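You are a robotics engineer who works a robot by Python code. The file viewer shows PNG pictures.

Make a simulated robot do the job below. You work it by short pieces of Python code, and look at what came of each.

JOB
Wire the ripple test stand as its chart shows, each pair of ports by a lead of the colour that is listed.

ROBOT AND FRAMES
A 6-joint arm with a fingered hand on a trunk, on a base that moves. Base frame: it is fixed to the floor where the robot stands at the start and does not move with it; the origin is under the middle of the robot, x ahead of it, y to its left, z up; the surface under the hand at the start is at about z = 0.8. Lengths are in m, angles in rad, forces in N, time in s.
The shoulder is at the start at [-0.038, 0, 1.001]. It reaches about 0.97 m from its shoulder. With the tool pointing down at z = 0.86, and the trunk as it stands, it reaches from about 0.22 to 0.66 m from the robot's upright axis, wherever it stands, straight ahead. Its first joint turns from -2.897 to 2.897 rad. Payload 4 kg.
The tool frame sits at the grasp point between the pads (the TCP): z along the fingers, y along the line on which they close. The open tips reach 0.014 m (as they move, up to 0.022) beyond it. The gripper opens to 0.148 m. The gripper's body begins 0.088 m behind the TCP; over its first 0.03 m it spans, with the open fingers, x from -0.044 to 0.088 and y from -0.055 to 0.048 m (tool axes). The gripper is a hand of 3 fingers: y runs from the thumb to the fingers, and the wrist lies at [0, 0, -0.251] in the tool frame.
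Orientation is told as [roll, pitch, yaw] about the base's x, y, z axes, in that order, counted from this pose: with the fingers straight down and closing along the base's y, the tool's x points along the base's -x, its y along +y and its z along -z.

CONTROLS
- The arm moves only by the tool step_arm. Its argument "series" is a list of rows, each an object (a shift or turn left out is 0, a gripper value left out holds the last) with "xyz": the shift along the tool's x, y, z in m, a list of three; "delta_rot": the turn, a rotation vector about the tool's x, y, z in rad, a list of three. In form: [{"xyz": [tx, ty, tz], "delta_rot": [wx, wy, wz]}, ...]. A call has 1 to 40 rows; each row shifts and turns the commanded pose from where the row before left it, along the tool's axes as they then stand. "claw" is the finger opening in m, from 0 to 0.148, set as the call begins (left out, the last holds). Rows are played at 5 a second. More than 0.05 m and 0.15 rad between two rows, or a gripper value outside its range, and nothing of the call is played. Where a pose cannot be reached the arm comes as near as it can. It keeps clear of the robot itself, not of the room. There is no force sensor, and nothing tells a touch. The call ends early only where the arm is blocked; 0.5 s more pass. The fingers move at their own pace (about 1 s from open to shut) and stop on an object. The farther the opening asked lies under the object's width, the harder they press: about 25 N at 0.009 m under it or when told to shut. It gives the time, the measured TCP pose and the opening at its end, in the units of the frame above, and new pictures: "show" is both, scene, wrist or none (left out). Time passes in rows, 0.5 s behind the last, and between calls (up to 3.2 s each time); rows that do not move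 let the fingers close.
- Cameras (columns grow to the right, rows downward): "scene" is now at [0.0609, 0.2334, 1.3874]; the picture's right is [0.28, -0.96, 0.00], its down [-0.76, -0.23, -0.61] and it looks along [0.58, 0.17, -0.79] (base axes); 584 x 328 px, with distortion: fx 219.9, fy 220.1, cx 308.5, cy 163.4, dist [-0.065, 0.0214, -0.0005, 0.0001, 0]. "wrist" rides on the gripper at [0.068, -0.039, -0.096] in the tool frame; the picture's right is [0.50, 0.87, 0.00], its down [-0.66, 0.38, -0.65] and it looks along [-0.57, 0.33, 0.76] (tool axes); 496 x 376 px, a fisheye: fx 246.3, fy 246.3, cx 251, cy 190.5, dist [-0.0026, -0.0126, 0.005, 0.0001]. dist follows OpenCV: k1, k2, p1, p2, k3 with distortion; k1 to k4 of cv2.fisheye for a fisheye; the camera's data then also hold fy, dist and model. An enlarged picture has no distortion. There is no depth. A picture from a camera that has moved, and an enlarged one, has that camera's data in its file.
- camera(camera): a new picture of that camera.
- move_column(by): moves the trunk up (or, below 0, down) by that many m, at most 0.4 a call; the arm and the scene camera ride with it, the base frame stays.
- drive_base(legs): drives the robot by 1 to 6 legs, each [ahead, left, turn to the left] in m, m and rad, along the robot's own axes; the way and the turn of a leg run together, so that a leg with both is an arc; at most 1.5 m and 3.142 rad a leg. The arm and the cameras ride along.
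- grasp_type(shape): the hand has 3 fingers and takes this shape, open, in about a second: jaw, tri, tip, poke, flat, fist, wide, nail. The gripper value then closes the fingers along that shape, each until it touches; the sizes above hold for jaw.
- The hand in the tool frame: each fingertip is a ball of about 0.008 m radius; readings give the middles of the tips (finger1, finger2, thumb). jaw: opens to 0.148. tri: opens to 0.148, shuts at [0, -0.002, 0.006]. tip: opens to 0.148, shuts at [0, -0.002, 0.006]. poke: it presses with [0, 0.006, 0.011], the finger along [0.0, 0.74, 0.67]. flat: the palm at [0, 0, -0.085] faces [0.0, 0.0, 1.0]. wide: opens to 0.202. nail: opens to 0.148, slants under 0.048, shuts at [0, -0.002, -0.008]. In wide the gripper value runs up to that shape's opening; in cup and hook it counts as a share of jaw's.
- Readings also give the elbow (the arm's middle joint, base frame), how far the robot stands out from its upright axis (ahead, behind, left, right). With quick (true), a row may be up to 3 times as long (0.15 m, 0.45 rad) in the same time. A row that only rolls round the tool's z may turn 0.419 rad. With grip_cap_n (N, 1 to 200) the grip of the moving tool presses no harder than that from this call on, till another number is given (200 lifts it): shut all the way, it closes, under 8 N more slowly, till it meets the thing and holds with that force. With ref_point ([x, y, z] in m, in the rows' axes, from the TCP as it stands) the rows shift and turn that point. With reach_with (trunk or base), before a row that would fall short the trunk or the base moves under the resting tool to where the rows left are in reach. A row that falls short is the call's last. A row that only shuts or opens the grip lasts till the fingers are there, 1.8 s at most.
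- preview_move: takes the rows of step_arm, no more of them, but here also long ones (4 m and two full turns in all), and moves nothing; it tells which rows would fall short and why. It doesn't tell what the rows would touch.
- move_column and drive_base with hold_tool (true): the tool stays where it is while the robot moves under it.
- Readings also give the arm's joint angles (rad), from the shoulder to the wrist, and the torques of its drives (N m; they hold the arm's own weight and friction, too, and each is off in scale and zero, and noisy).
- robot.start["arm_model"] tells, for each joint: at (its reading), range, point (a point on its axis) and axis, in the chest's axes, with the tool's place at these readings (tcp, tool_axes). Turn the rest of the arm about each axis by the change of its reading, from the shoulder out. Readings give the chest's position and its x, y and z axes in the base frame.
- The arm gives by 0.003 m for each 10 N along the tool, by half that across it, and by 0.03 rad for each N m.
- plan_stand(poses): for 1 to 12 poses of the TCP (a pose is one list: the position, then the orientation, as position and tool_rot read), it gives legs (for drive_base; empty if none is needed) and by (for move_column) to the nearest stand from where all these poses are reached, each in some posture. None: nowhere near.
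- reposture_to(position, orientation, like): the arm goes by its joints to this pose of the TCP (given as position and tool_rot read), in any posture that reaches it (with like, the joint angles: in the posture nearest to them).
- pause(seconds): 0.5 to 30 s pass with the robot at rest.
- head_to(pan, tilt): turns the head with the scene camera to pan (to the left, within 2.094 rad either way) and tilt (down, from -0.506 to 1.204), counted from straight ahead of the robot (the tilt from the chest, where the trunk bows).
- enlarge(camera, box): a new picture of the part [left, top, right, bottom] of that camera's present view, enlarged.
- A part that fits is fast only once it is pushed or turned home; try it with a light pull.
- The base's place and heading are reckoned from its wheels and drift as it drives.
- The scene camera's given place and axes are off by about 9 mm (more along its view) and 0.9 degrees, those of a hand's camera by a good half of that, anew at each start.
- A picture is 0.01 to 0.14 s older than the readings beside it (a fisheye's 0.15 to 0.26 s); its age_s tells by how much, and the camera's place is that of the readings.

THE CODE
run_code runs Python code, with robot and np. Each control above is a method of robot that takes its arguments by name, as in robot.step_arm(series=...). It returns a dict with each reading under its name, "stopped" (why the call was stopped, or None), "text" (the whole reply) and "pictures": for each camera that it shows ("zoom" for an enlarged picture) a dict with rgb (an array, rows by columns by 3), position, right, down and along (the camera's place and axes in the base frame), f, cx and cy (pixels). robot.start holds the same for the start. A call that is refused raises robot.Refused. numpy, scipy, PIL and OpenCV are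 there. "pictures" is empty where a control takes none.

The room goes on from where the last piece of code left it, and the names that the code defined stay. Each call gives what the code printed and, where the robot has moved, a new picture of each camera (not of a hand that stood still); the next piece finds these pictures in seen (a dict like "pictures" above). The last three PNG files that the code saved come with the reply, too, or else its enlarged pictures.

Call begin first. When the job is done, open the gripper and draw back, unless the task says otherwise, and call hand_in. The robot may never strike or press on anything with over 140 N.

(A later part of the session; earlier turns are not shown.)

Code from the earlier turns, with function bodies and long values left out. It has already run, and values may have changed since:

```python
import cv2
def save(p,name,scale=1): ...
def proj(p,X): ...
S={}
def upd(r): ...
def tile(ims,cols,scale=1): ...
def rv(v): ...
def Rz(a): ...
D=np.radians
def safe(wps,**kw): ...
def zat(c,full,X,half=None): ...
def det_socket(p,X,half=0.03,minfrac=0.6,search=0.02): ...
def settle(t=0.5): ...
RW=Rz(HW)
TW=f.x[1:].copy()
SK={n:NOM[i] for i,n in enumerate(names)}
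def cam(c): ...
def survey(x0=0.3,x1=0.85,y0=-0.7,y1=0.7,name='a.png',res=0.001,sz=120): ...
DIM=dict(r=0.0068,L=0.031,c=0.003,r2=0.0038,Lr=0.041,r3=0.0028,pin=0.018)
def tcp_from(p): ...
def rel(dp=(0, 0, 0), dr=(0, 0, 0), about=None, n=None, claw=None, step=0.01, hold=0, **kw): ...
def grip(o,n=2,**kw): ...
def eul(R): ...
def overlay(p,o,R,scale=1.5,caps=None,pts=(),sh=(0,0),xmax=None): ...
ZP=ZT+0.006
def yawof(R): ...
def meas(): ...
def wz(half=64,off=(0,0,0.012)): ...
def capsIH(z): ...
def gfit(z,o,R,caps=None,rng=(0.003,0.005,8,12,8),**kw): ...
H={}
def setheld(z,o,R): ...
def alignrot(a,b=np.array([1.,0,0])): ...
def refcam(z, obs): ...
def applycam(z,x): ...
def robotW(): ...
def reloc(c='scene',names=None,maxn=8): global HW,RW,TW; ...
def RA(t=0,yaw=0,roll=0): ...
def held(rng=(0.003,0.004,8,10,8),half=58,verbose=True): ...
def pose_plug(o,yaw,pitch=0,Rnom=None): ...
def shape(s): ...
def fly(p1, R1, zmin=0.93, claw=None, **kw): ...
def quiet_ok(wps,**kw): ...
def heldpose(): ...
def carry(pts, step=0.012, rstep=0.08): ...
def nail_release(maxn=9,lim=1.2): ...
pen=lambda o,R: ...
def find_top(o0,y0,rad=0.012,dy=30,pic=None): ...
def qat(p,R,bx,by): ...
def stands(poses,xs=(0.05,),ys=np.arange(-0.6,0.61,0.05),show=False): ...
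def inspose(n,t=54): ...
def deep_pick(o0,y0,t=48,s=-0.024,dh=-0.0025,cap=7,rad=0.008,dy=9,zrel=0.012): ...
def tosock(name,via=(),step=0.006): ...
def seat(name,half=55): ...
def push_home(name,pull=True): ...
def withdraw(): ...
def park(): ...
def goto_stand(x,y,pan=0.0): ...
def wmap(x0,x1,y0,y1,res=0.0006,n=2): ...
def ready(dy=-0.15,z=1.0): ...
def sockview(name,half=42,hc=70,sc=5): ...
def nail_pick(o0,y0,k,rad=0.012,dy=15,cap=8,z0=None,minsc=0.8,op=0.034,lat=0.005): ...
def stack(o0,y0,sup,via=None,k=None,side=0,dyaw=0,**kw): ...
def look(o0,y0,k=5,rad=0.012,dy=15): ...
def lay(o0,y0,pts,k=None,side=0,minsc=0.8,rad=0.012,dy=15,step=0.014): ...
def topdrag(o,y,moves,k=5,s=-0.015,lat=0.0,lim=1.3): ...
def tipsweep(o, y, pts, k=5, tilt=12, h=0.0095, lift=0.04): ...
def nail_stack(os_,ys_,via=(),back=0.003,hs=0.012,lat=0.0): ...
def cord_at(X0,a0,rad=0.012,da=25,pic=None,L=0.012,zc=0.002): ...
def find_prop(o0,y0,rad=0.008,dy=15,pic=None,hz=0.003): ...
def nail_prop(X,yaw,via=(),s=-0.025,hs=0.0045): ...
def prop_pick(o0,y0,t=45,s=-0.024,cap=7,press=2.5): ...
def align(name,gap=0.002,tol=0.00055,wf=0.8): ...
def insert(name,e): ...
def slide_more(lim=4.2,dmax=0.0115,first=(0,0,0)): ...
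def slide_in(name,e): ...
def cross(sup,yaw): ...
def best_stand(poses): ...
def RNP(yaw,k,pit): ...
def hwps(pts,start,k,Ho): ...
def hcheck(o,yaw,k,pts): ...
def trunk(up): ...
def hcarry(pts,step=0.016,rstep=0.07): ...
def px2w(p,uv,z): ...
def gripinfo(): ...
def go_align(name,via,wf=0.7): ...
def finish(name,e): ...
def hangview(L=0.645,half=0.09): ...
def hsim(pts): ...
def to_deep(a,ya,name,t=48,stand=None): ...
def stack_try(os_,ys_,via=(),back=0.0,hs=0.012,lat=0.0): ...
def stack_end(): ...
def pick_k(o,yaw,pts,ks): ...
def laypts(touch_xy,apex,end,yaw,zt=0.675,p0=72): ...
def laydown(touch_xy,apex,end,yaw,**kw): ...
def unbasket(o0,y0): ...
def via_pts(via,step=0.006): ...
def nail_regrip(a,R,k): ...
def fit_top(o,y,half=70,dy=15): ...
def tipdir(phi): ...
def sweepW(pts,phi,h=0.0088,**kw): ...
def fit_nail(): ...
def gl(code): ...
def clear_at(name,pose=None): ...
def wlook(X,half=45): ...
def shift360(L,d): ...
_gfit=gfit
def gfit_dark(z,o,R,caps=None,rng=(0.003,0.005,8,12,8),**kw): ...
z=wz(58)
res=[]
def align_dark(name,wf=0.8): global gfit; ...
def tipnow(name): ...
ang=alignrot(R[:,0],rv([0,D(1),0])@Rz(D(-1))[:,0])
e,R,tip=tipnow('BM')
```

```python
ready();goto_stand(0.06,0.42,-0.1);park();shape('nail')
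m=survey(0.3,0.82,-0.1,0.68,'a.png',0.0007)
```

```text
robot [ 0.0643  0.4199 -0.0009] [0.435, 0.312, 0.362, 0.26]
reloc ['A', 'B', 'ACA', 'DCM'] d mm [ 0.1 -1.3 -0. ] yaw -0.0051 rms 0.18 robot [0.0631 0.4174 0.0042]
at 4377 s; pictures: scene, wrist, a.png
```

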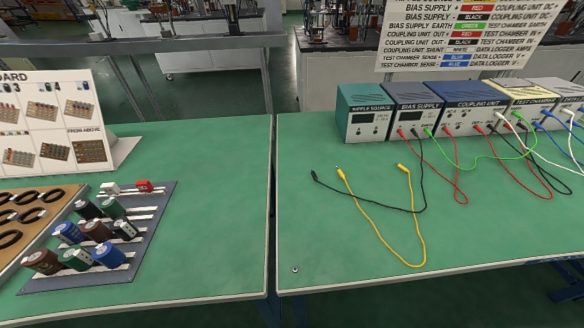

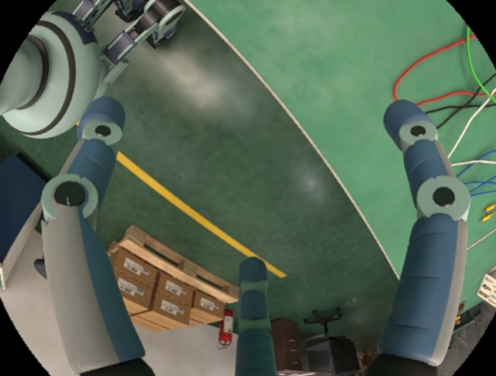

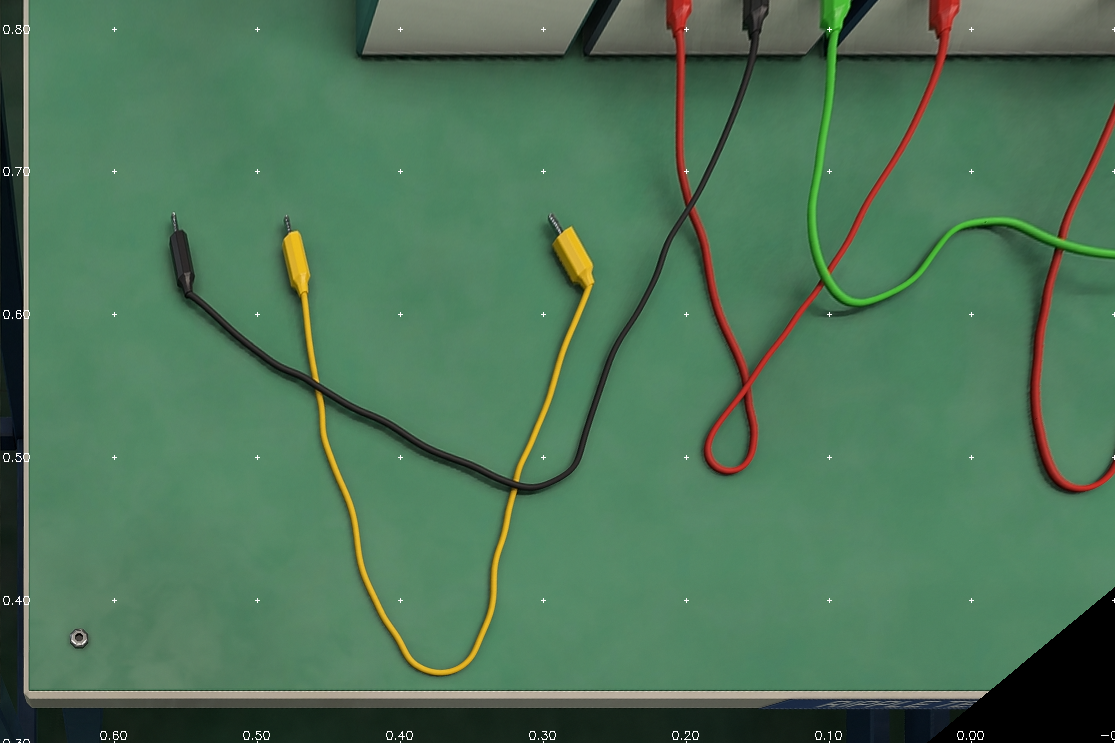

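```python
SUP=look([0.657,0.288],29,k=4)
o,y=nail_pick([0.655,0.556,ZP],10,4);S['yawu']=y;S['pit']=0
carry([(o[0],o[1],0.04,y),(0.60,0.45,0.07,20),(0.56,0.34,0.07,15),(0.60,0.30,0.05,20),(0.665,0.292,0.035,SUP[1])],step=0.01)
a,R,im=fit_nail();save(tile([S['ovp'],im],2),'a.png',0.7)
m=survey(0.3,0.82,0.0,0.62,'b.png',0.0009)
```

```text
look [0.6539 0.2863 0.8065] 29.0 {'sc': np.float64(1.87), 'dz': np.float64(-0.4), 'pitch': np.float64(0.4)}
found [0.6539 0.5554 0.8065] 10.8 {'sc': np.float64(1.14), 'dz': np.float64(-0.9), 'pitch': np.float64(0.0)}
touch z -0.0010 o 0.0141 gap 0.0226 [0.0112 0.011  0.017 ]
carried [0.6633 0.2916 0.841 ] o 0.0138 gap 0.0222
H [0.6633 0.2916 0.841 ] 29.0 tips z 0.8419 tcp z 0.8331 fit [0.6645 0.2942 0.84  ] [-2.8 -0.5 30.5] 1.06
at 4414 s; pictures: scene, wrist, a.png, b.png
```

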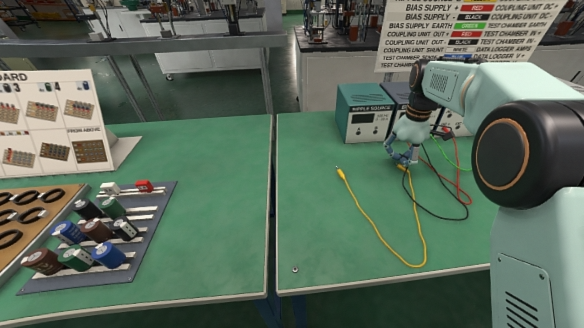

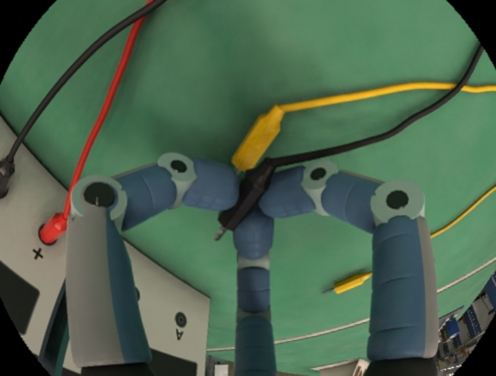

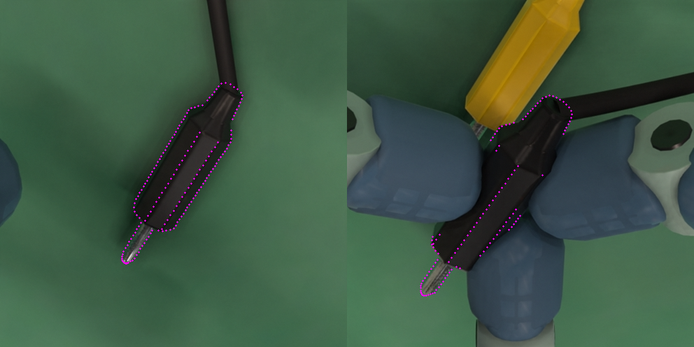

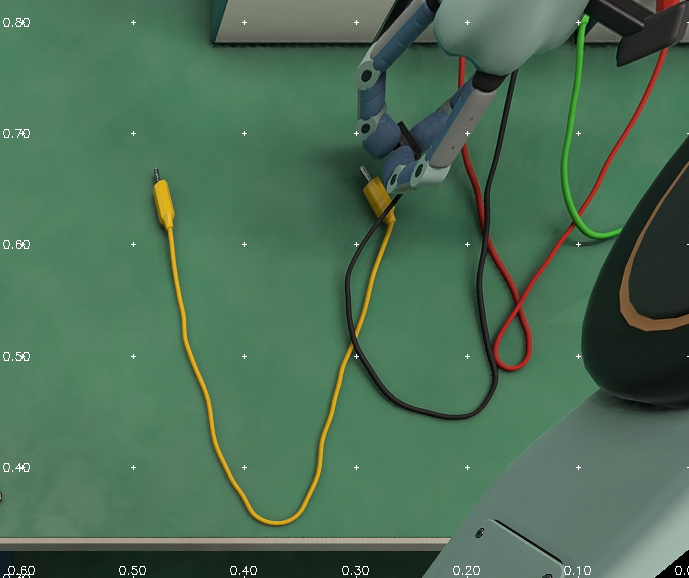

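```python
pc,Rc=meas();H['o']=H['o']+Rc.T@np.array([0.0006,0.0012,0])
stack_try(SUP[0],SUP[1]-1)
a,R,im=fit_top(SUP[0],SUP[1]);save(im,'b.png',0.7)
```

```text
carried [0.6543 0.2854 0.8294] o 0.0138 gap 0.0226
stack at [0.6545 0.2866 0.8182] 28.0 target [0.6539 0.2863 0.8065]
top [0.6523 0.2852 0.8181] [-4.2 -1.1 26.6] 1.21 centre vs support s,lat,h [-1.9  0.4 11.3]
at 4425 s; pictures: scene, wrist, a.png, b.png
```

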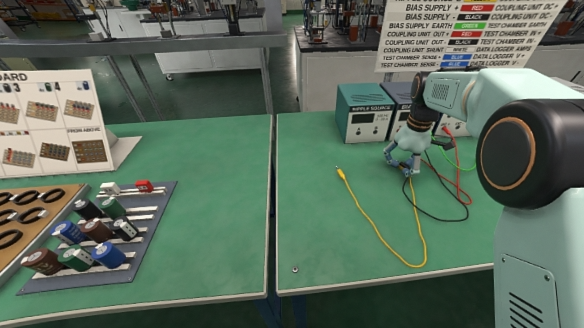

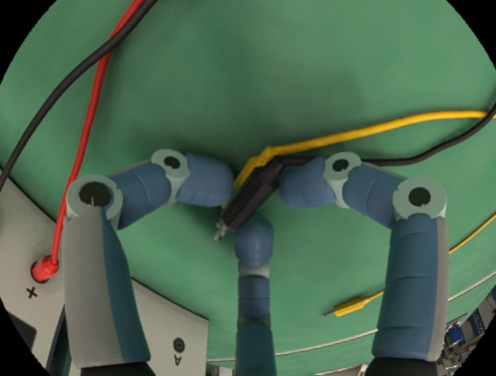

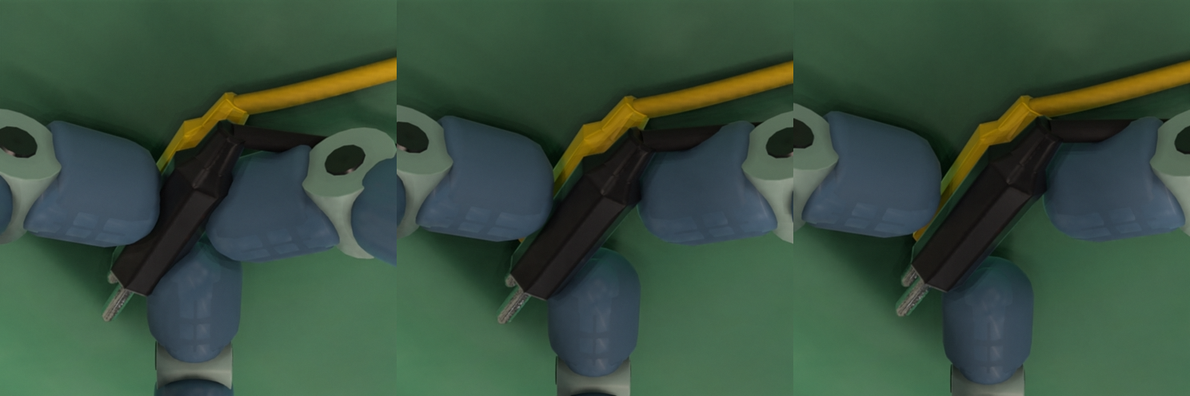

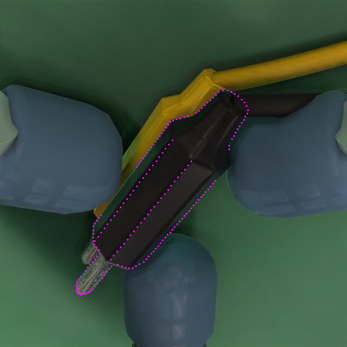

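```python
ims=[]
grip(0.029,3);settle(1);a,R,im=fit_top(a,yawof(R));ims.append(im)
save(tile(ims,1),'a.png',0.8)
```

```text
top [0.6498 0.2836 0.8182] [ 2.7 -1.5 25.1] 1.36 centre vs support s,lat,h [-4.9  0.6 11.4]
at 4427 s; pictures: scene, wrist, a.png
```

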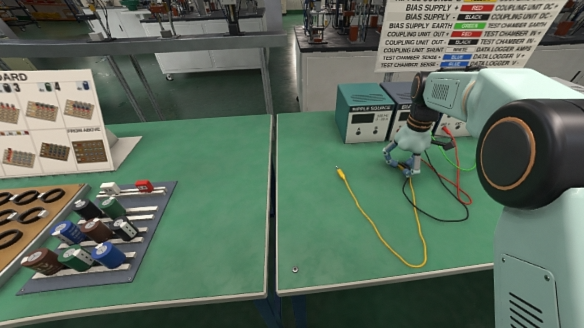

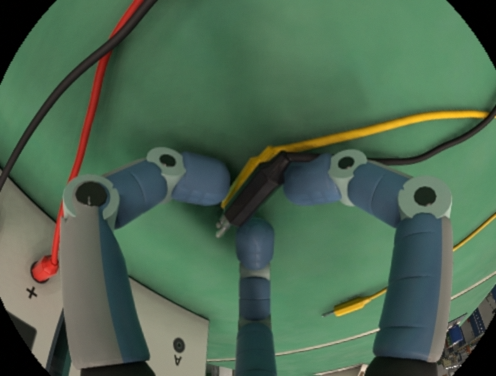

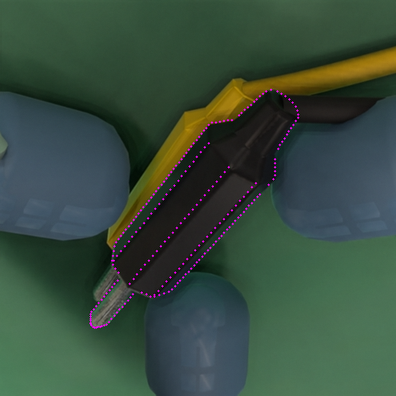

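```python
rel(0.002*Rz(D(27))[:,0],step=0.001);rel([0,0,0.012],step=0.002);rel([0,0,0.023],step=0.005);grip(0.075);settle();S.pop('yawu',None)
a,R,sc=find_top(a,yawof(R));ya=yawof(R);save(S['ov'],'b.png',0.7)
```

```text
top [0.6495 0.2829 0.8178] [ 3.7  0.3 26.5] sc 1.58
at 4433 s; pictures: scene, wrist, b.png
```

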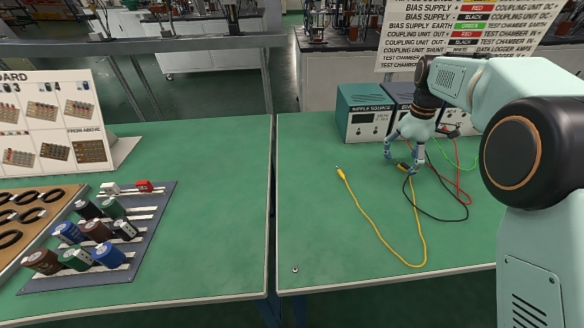

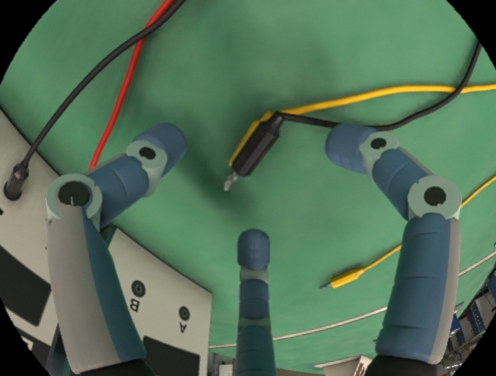

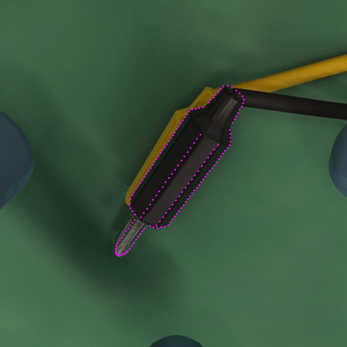

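```python
to_deep(a,ya,'DCM');sc=deep_pick(a,ya,dh=-0.0035);print(gripinfo())
```

```text
[[1.73, 0.06, 0.35], [1.54, 0.06, 0.4], [1.51, 0.0, 0.3], [1.49, 0.06, 0.3]]
robot [0.0536 0.3518 0.0022] [0.537, 0.312, 0.343, 0.26]
reloc ['A', 'B', 'ACA', 'DCM'] d mm [-0.4 -1.1 -0. ] yaw -0.0008 rms 0.17 robot [0.0539 0.3523 0.003 ]
top [0.649  0.2832 0.8178] [-0.4  0.2 26.6] sc 1.70
around z 0.8239 tiph [0.031  0.0146 0.0132] rho [0.0153 0.0142 0.0162] tz [0.0057 0.0065 0.0062] o 0.0167 tq [-13.98, -5.67] 0.22 tilt 48.2
closed z 0.8244 tiph [0.0293 0.0163 0.0147] rho [0.0132 0.0136 0.0125] tz [0.0066 0.0057 0.0061] o 0.009 tq [-12.85, -4.82] -0.01 tilt 48.2
held [0.6517 0.2843 0.8246] [ 9.9 10.7 31.7] sc 0.99 side s,y,h [-27.  -10.5   0.9 -25.   13.3  -4.5] top [-18.4   2.6  12.4] o 0.0082
(np.float64(-0.0015603743991903555), np.float64(-0.025996340120723802))
at 4463 s; pictures: scene, wrist, a.png
```

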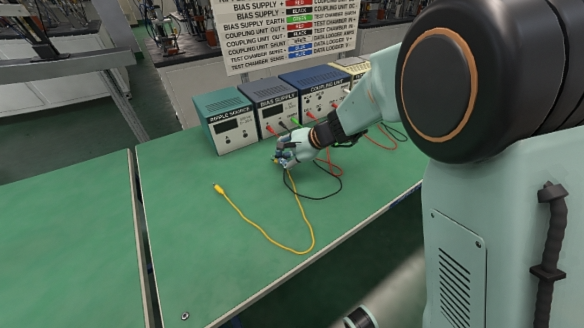

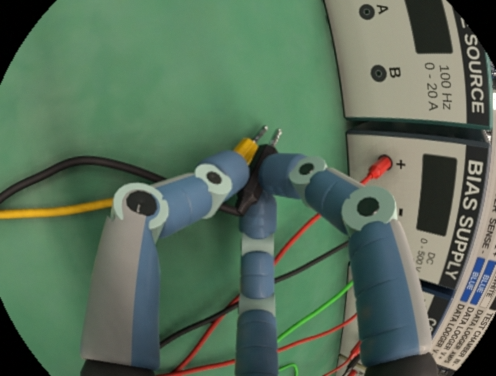

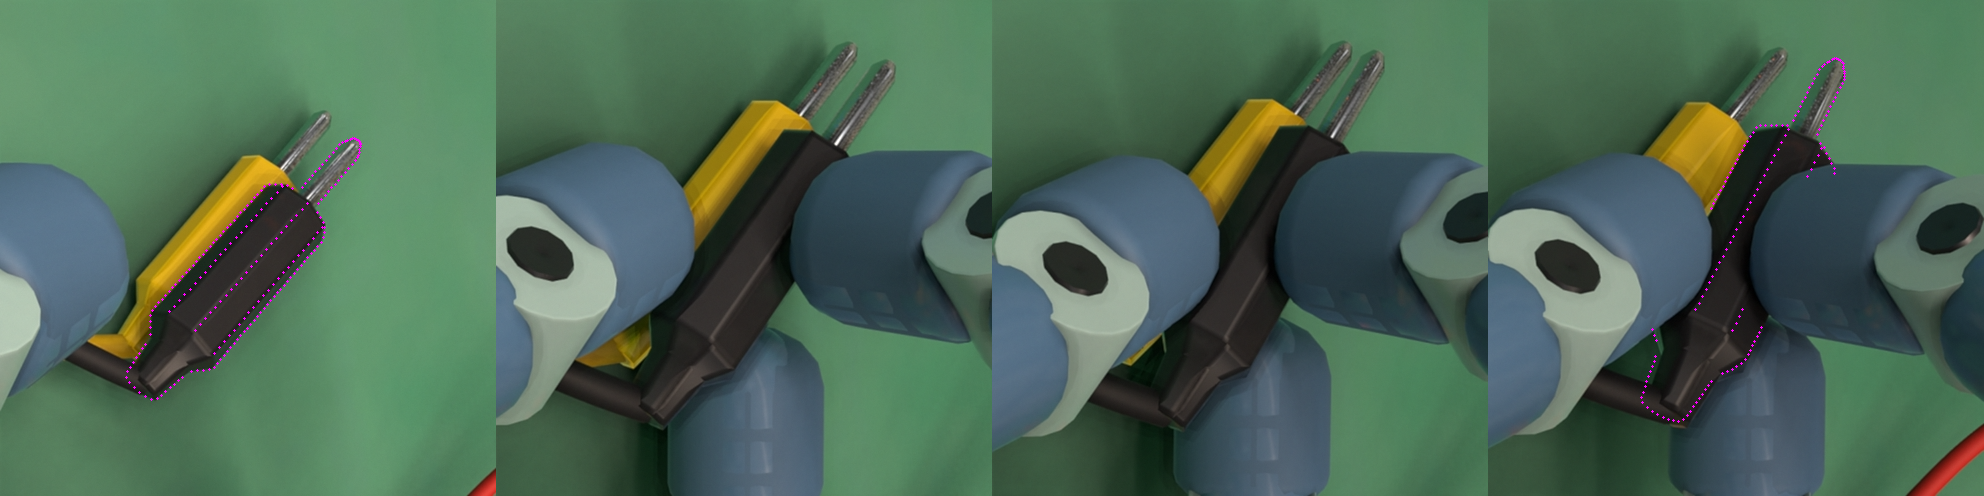

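```python
rel([0,0,0.02],step=0.004);settle(1)
def held_dark(rng=(0.003,0.004,8,10,25)):
    global gfit
    gfit=gfit_dark
    try: r=held(rng=rng)
    finally: gfit=_gfit
    return r
ims=[]
for i in range(3):
    o,R,sc=held_dark();ims.append((255*(S['ov']/255.)**0.6).astype(np.uint8));settle(1)
s=cam('scene');zs=zat('scene',s,np.array([0.64,0.28,0.83]),25)
save(tile(ims[-2:]+[zs],3),'a.png');print(gripinfo());clear_at('DCM')
```

```text
held [0.651  0.2832 0.8472] [-0.2 11.6 31.9] sc 1.23 side s,y,h [-25.6 -11.3  -2.6 -23.6  13.1  -3.8] top [-17.4   0.8  12. ] o 0.0082
held [0.6522 0.2825 0.8455] [-1.7 16.6 27.1] sc 1.29 side s,y,h [-25.4 -12.   -3.5 -25.3  12.4  -4.3] top [-19.5   0.5  11.9] o 0.0082
held [0.6522 0.2825 0.8455] [-1.9 16.6 27. ] sc 1.28 side s,y,h [-25.4 -12.   -3.5 -25.3  12.4  -4.3] top [-19.5   0.5  11.9] o 0.0082
(np.float64(-0.003947360375529641), np.float64(-0.025330225447455078))
[0.765 0.016 0.859] [0.737 0.017 0.907] table 0.047 panel 0.009 plug 0.037 DCP
[0.759 0.002 0.843] [ 0.711 -0.025  0.853] table 0.031 panel 0.015 plug 0.021 OP
[0.759 0.028 0.841] [0.71  0.055 0.848] table 0.030 panel 0.015 plug 0.009 DCP
cam [0.6922 0.0843 0.9203] tilt 64.76896927550172
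at 4469 s; pictures: scene, wrist, a.png
```

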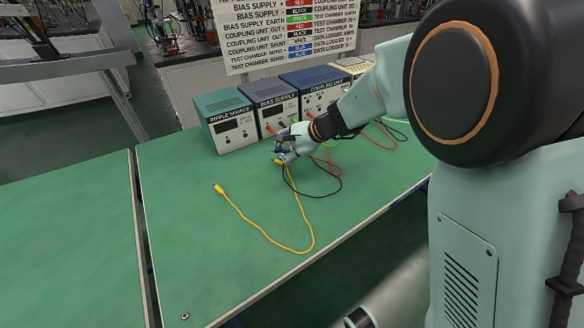

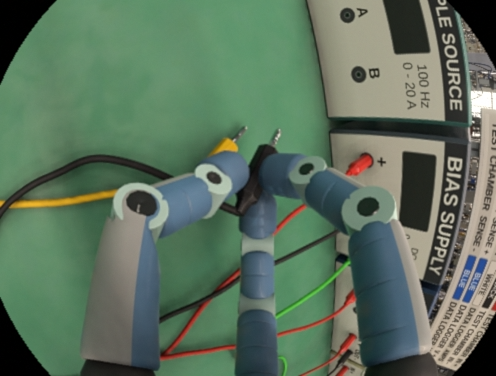

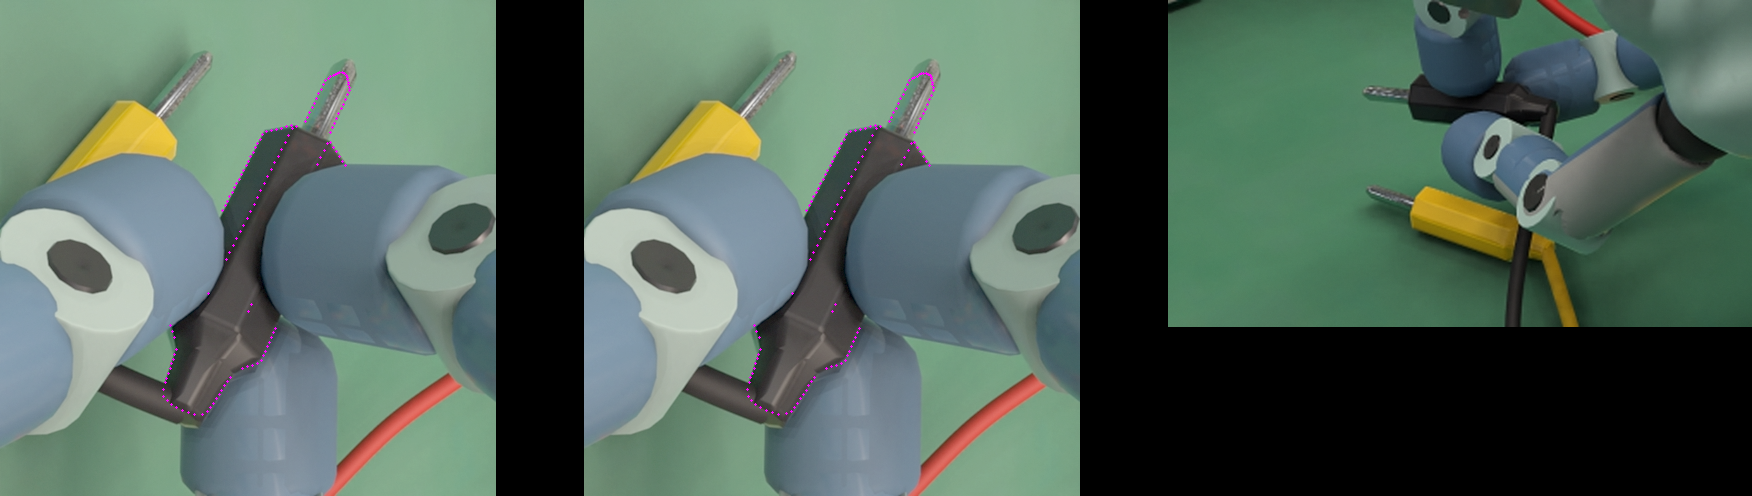

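```python
z=wz(58);pc,Rc=tcp_from(z);caps=capsIH(z)
o,R=pc+Rc@H['o'],Rc@H['R'];c=o-0.015*R[:,0];v_=c-z['position'];v_/=np.linalg.norm(v_);b_=np.cross(v_,R[:,0]);b_/=np.linalg.norm(b_)
s=cam('scene');zs=zat('scene',s,c,18);ims=[];ims2=[];cands=[]
for ang in (0,5,10,15):
    for sg in (1,-1):
        Rm=rv(b_*D(sg*ang));R1=Rm@R
        if eul(R1)[1]<=eul(R)[1]+1e-6: break
    o1=c+Rm@(o-c)
    o2,R2,sc=gfit_dark(z,o1,R1,caps,rng=(0.002,0.003,4,0.3,20)) if False else (o1,R1,0)
    cands.append((o2,R2));print(ang,np.round(eul(R2),1),o2)
    zb=dict(zs);zb['rgb']=(255*(zs['rgb']/255.)**0.6).astype(np.uint8);im=zb['rgb'].copy()
    for t_ in np.linspace(-0.04,0.0182,12): cv2.circle(im,tuple(np.round(proj(zs,o2+t_*R2[:,0])[0]).astype(int).tolist()),2,(255,0,255),-1)
    ims.append(im)
    zb=dict(z);zb['rgb']=(255*(z['rgb']/255.)**0.6).astype(np.uint8);ims2.append(overlay(zb,o2,R2,1,caps))
save(tile(ims,2),'a.png');save(tile(ims2,4),'b.png',0.8)
```

```text
0 [-1.9 16.6 27. ] [0.6522 0.2825 0.8455]
5 [-1.  12.9 30.5] [0.652  0.2834 0.8464]
10 [-0.4  9.2 33.9] [0.6517 0.2842 0.8474]
15 [ 0.   5.4 37.2] [0.6513 0.285  0.8483]
at 4469 s; pictures: a.png, b.png
```

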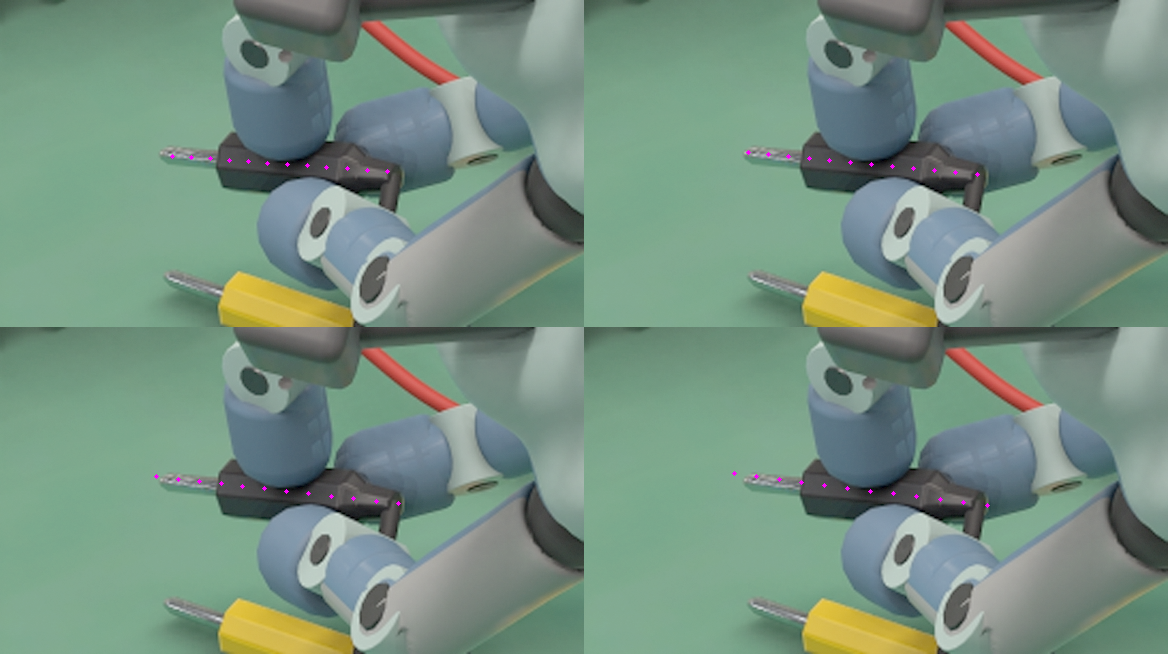

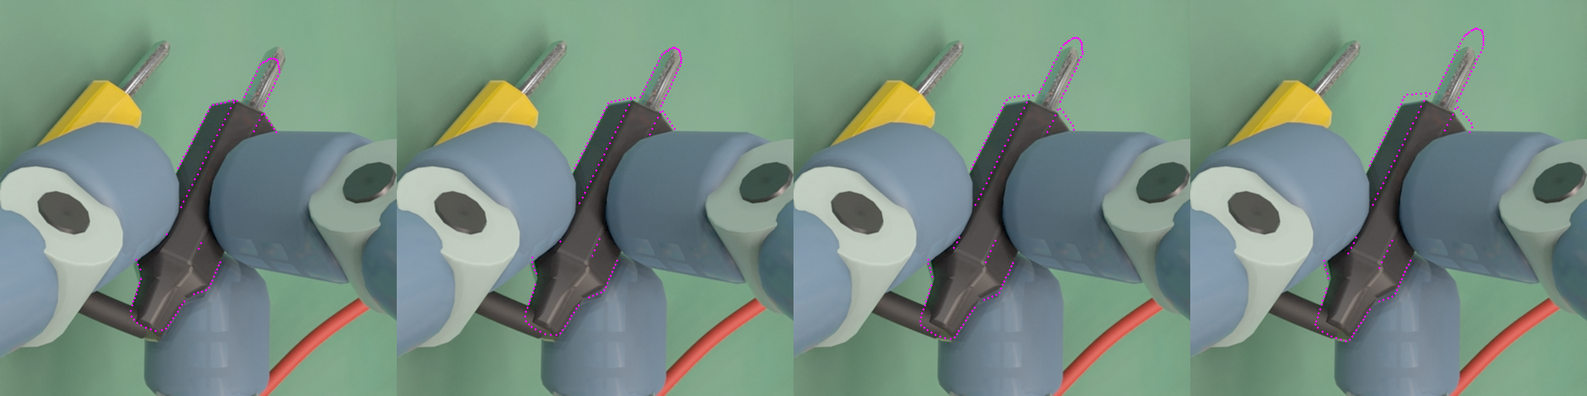

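```python
setheld(z,*cands[1])
def showheld():
    z=wz(58);pc,Rc=tcp_from(z);zb=dict(z);zb['rgb']=(255*(z['rgb']/255.)**0.6).astype(np.uint8);return overlay(zb,pc+Rc@H['o'],Rc@H['R'],1,capsIH(z))
ims=[]
for v_ in [(0.655,0.28,0.885,28),(0.67,0.2,0.9,12),(0.69,0.08,0.9,0),(0.715,0.015,0.885,0),(0.735,0.015,0.857,0)]:
    p_,R_=pose_plug(np.array(v_[:3]),v_[3]);safe([(p_,R_)],step=0.006,rstep=0.04);settle();print(S['o'],end=' ')
    if S['o']<0.005: raise RuntimeError('lost')
    ims.append(showheld())
e,R,tip=tipnow('DCM')
rel(-0.008*S['us']-e,step=0.004);settle();e,R,tip=tipnow('DCM')
save(np.hstack([cv2.resize(ims[2],(700,700)),cv2.resize(showheld(),(700,700)),sockview('DCM')]),'a.png',0.7)
```

```text
0.0082 0.0082 0.0082 0.0082 0.0087 e [-31.2   0.1  11.5] p [-17.   -9.9] rpy [-0.7 -0.3 -0.3] True
e [-8.9  4.4  5.7] p [-1.8 -1.2] rpy [-0.7 -0.2 -0.2] True
at 4488 s; pictures: scene, wrist, a.png
```

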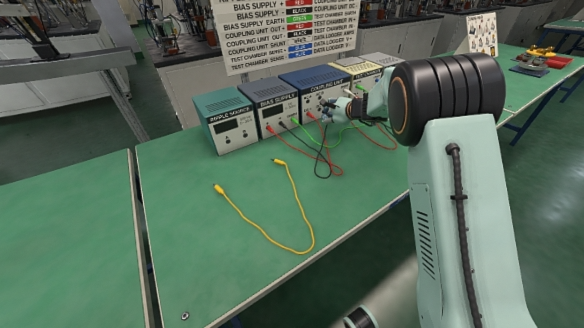

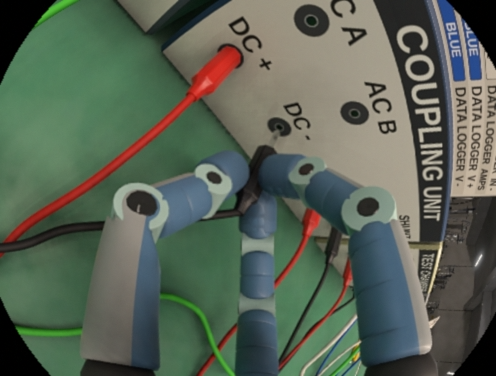

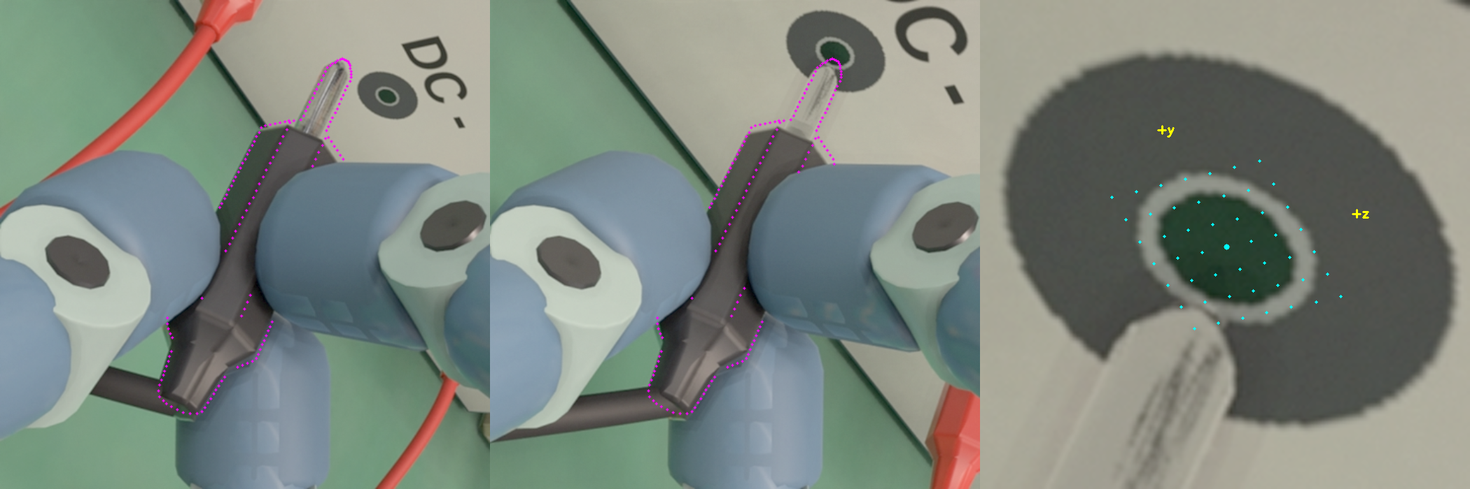

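```python
rel(-0.003*S['us']+[0,0.001,0.0015]-e,step=0.002);settle();e,R,tip=tipnow('DCM')
save(np.hstack([cv2.resize(showheld(),(700,700)),sockview('DCM')]),'a.png',0.7)
```

```text
e [-2.   3.   3.3] p [1.6 1.7] rpy [-0.7 -0.3 -0.3] True
at 4489 s; pictures: scene, wrist, a.png
```

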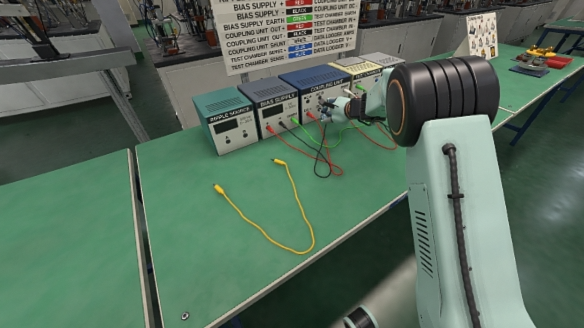

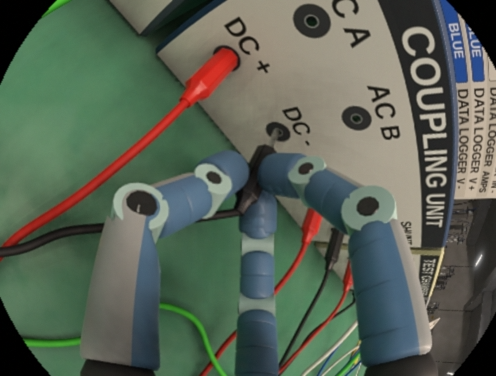

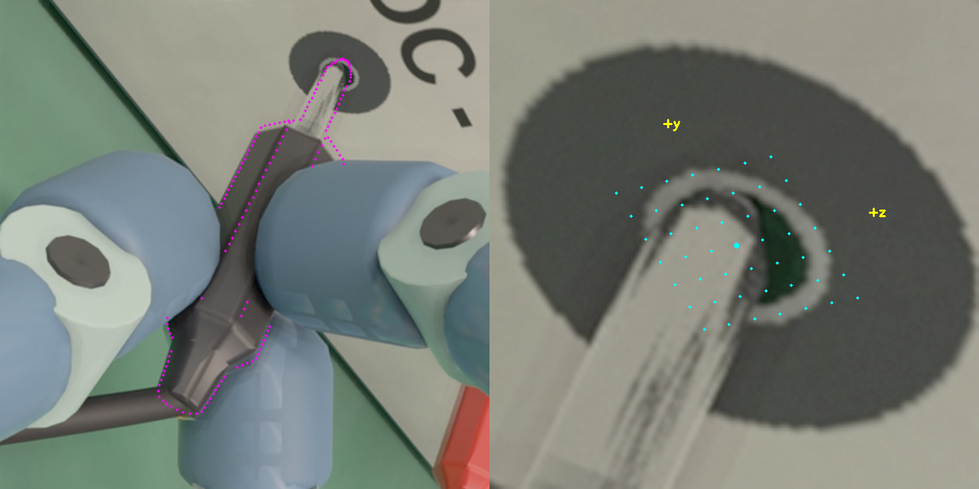

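```python
rel([0,-0.0011,-0.0003],step=0.002);settle();e,R,tip=tipnow('DCM')
save(sockview('DCM'),'a.png',0.7)
```

```text
e [-2.8  2.4  3.4] p [0.4 1.2] rpy [-0.7 -0.3 -0.2] True
at 4490 s; pictures: scene, wrist, a.png
```

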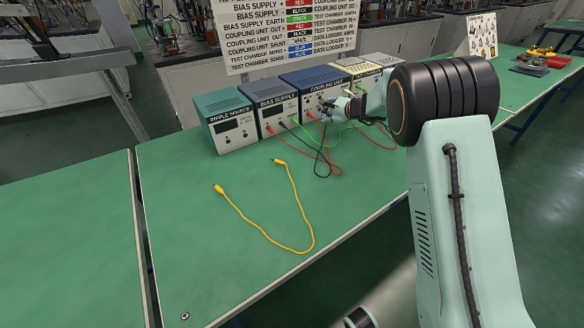

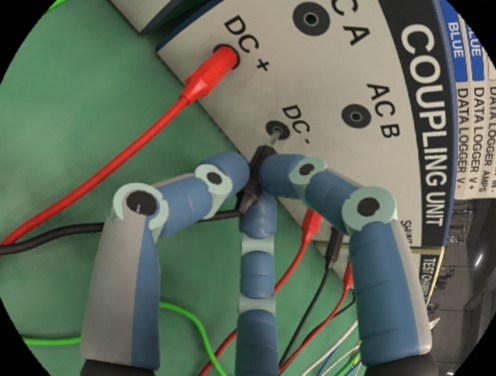

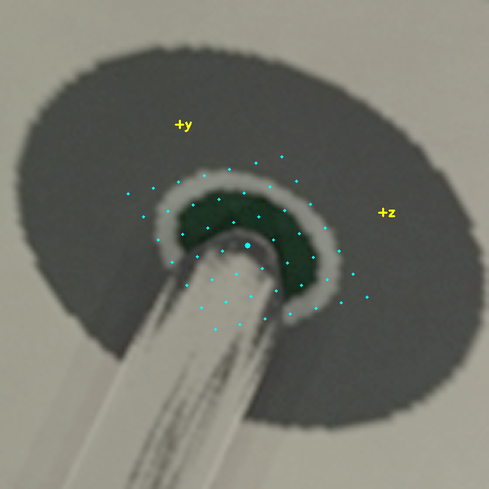

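```python
e[0]=-0.0032;finish('DCM',e)
```

```text
0.0 [ 0.1 -0.   0.1] | 1.8 [ 0.6  0.1 -0.3] | 2.5 [ 1.2 -0.6 -0.3] | 4.6 [ 1.2 -0.5 -0.3] | 6.4 [ 2.2 -0.2 -0.1] | 7.2 [1.7 0.3 0.1] | 9.4 [ 2.1 -0.1  0. ] | 12.1 [ 1.9  0.1 -0.1] | 0.0087
DCM gap mm 6.8 lat [-0.2 -0.9] rpy [ 2.3 -3.  -0. ] sc 1.32 disc True
regrip [-0.2 -1.7 -0.7] 0.0058 [0.0077 0.0102 0.0109] [[-30.9, 0.6, 13.0], [-37.3, -8.6, 2.9], [-35.8, 10.4, 1.5]]
push [(3.4, 10.9), (4.9, 13.7), (6.3, 12.5), (9.5, 8.4), (9.7, 10.3), (10.5, 14.8)]
pull [(8.8, 4.4), (8.6, 2.6), (9.5, -1.2), (9.2, -1.2), (8.1, -3.9)]
DCM gap mm -0.1 lat [-0.1 -0.2] rpy [ 3.  -0.6  0. ] sc 1.31 disc True
['AMP', 'BE', 'BM', 'BP', 'DCM', 'DCP', 'IM', 'IP', 'OM', 'OP', 'SH', 'SM', 'SP', 'TE', 'VM', 'VP']
at 4537 s; pictures: scene, wrist, a.png
```

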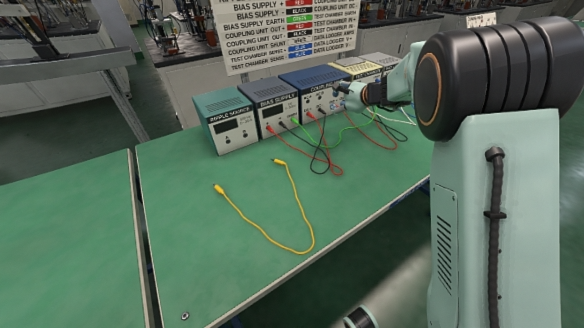

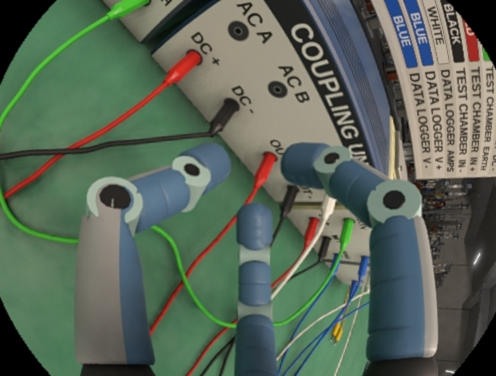

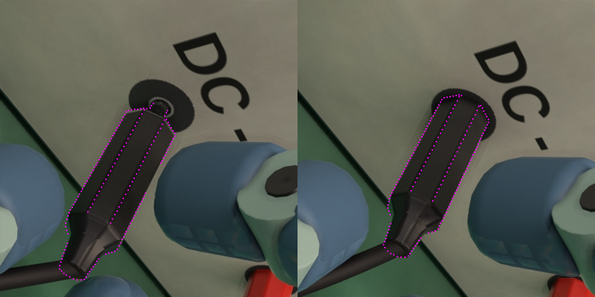

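```python
trunk(True);goto_stand(0.06,-0.5,-0.2);shape('nail')
rw=robotW();fly([rw[0]+0.27,rw[1]-0.36,1.12],RA(0,-40),zmin=0.95,claw=0.06)
m=survey(0.33,1.05,-0.75,-0.15,'a.png',0.0007)
```

```text
chest [-0.0062  0.3525  1.0856]
robot [ 0.0649 -0.4967 -0.01  ] [0.432, 0.3, 0.363, 0.26]
reloc failed []
at 4558 s; pictures: scene, wrist, a.png
```

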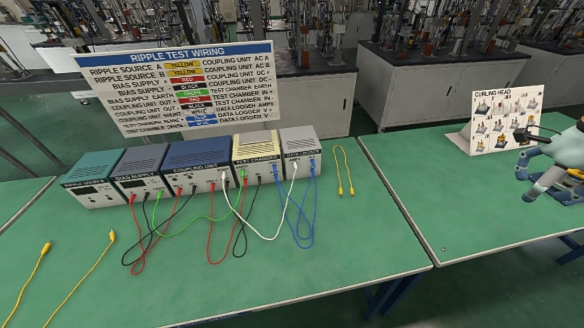

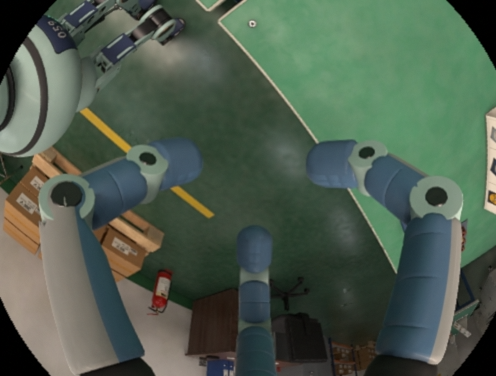

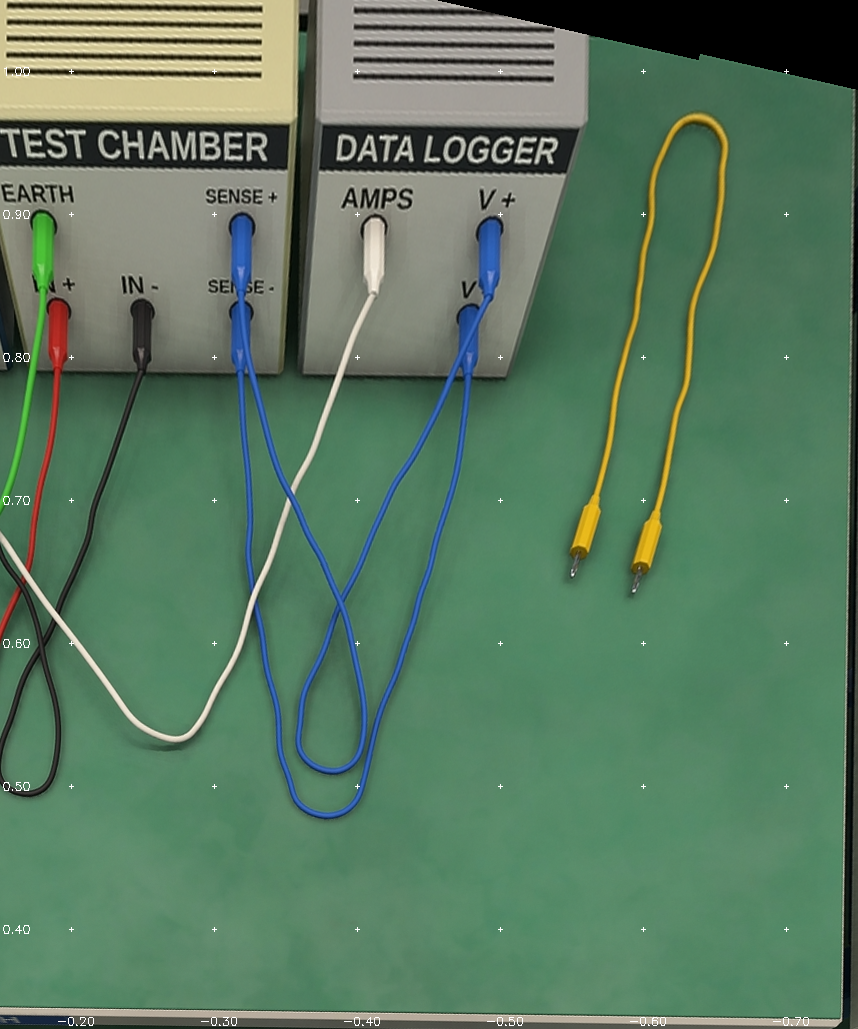

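```python
TW=TW+RW@np.array([0.001,-0.016,0]);upd(robot.head_to(pan=0.25,tilt=0.72));settle();x=reloc('scene')
upd(robot.head_to(pan=-0.3,tilt=0.72));settle()
m=survey(0.45,1.0,-0.75,-0.35,'a.png',0.0007)
```

```text
reloc ['ACB', 'ACA', 'B'] d mm [11.2 -2.3  0. ] yaw -0.0147 rms 0.24 robot [ 0.0618 -0.4891  0.0047]
at 4562 s; pictures: scene, wrist, a.png
```

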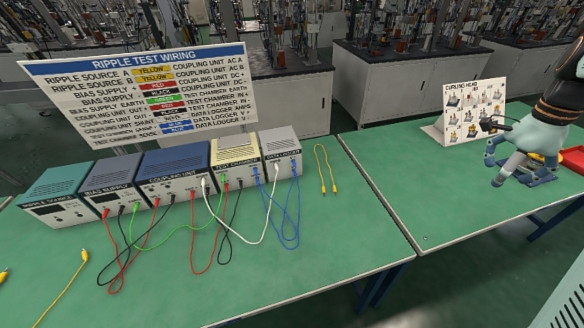

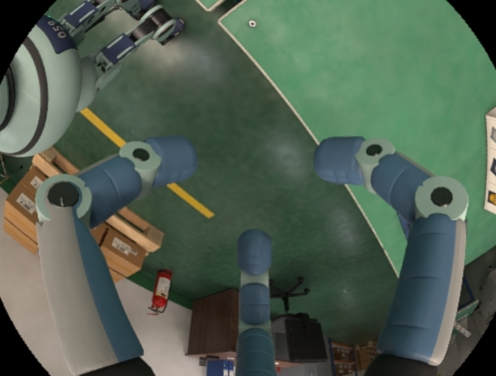

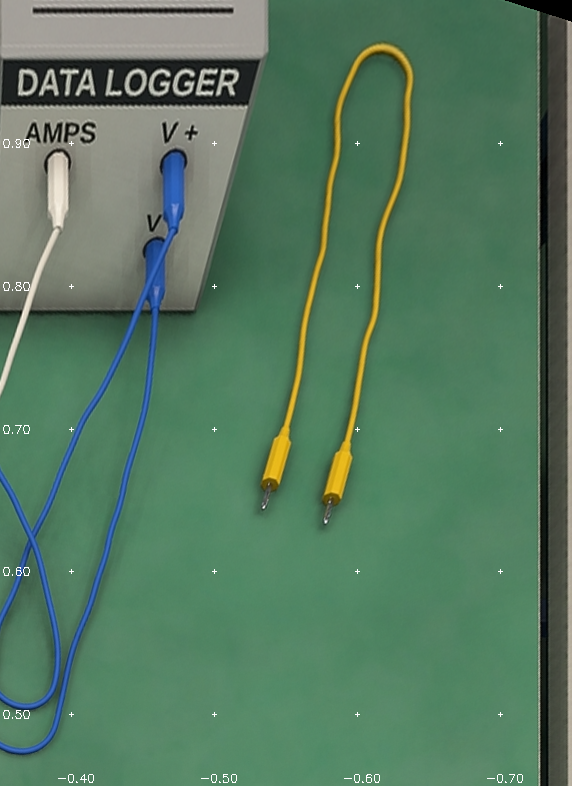

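```python
P1=[(0.651,-0.581,0.03,167),(0.65,-0.585,0.18,160,0),(0.64,-0.59,0.32,100,10),(0.63,-0.59,0.48,20,45),(0.61,-0.58,0.64,-8,68),(0.56,-0.56,0.76,-8,75)]
k=pick_k([0.651,-0.581],167,P1,(1,3,5));print(k)
o,y=nail_pick([0.651,-0.581,ZP],167,k);S['yawu']=y+360*round((167-y)/360);S['pit']=0
hcarry(P1[:2],step=0.012);A=wz(80,(0,0,0))
save(tile([S['ovp'],A],2),'a.png',0.6)
```

```text
k 1 True q7 -1.5 1.5 end 1.5 q6min 0.48
k 3 False q7 0.59 3.59 end 3.59 q6min 0.48
k 5 False q7 2.69 5.68 end 5.68 q6min 0.48
1
found [ 0.6507 -0.5812  0.8065] 165.2 {'sc': np.float64(1.77), 'dz': np.float64(-0.3), 'pitch': np.float64(-0.3)}
touch z -0.0014 o 0.0138 gap 0.0231 [0.0092 0.0106 0.017 ]
at [ 0.65  -0.586  0.179] o 0.0137 gap 0.0231
at 4587 s; pictures: scene, wrist, a.png
```

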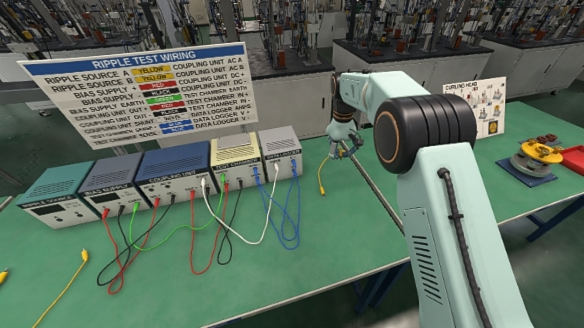

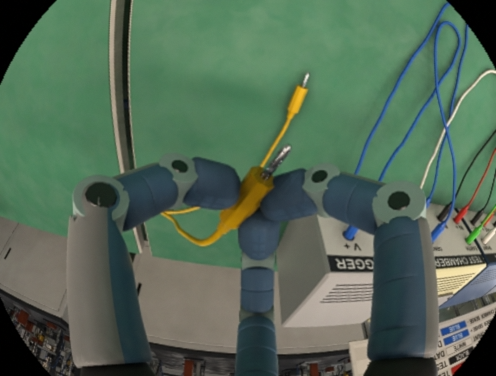

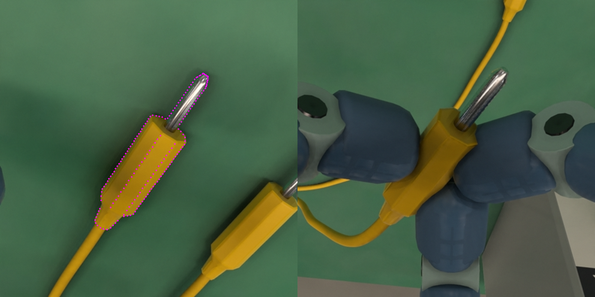

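```python
hcarry(P1[2:4],step=0.012);hcarry(P1[4:]+[(0.53,-0.52,0.775,-3,75)],step=0.012);settle(3)
s=cam('scene');zs=zat('scene',s,np.array([0.53,-0.52,0.9]),70);save(zs['rgb'],'a.png')
print([np.round(proj(zs,np.array([0.52,-0.52,zz]))[0]).tolist() for zz in (0.8,0.85,0.9)])
```

```text
at [ 0.63  -0.589  0.479] o 0.0134 gap 0.0235
at [ 0.533 -0.52   0.776] o 0.0133 gap 0.0239
[[285.0, 242.0], [289.0, 208.0], [294.0, 170.0]]
at 4607 s; pictures: scene, wrist, a.png
```

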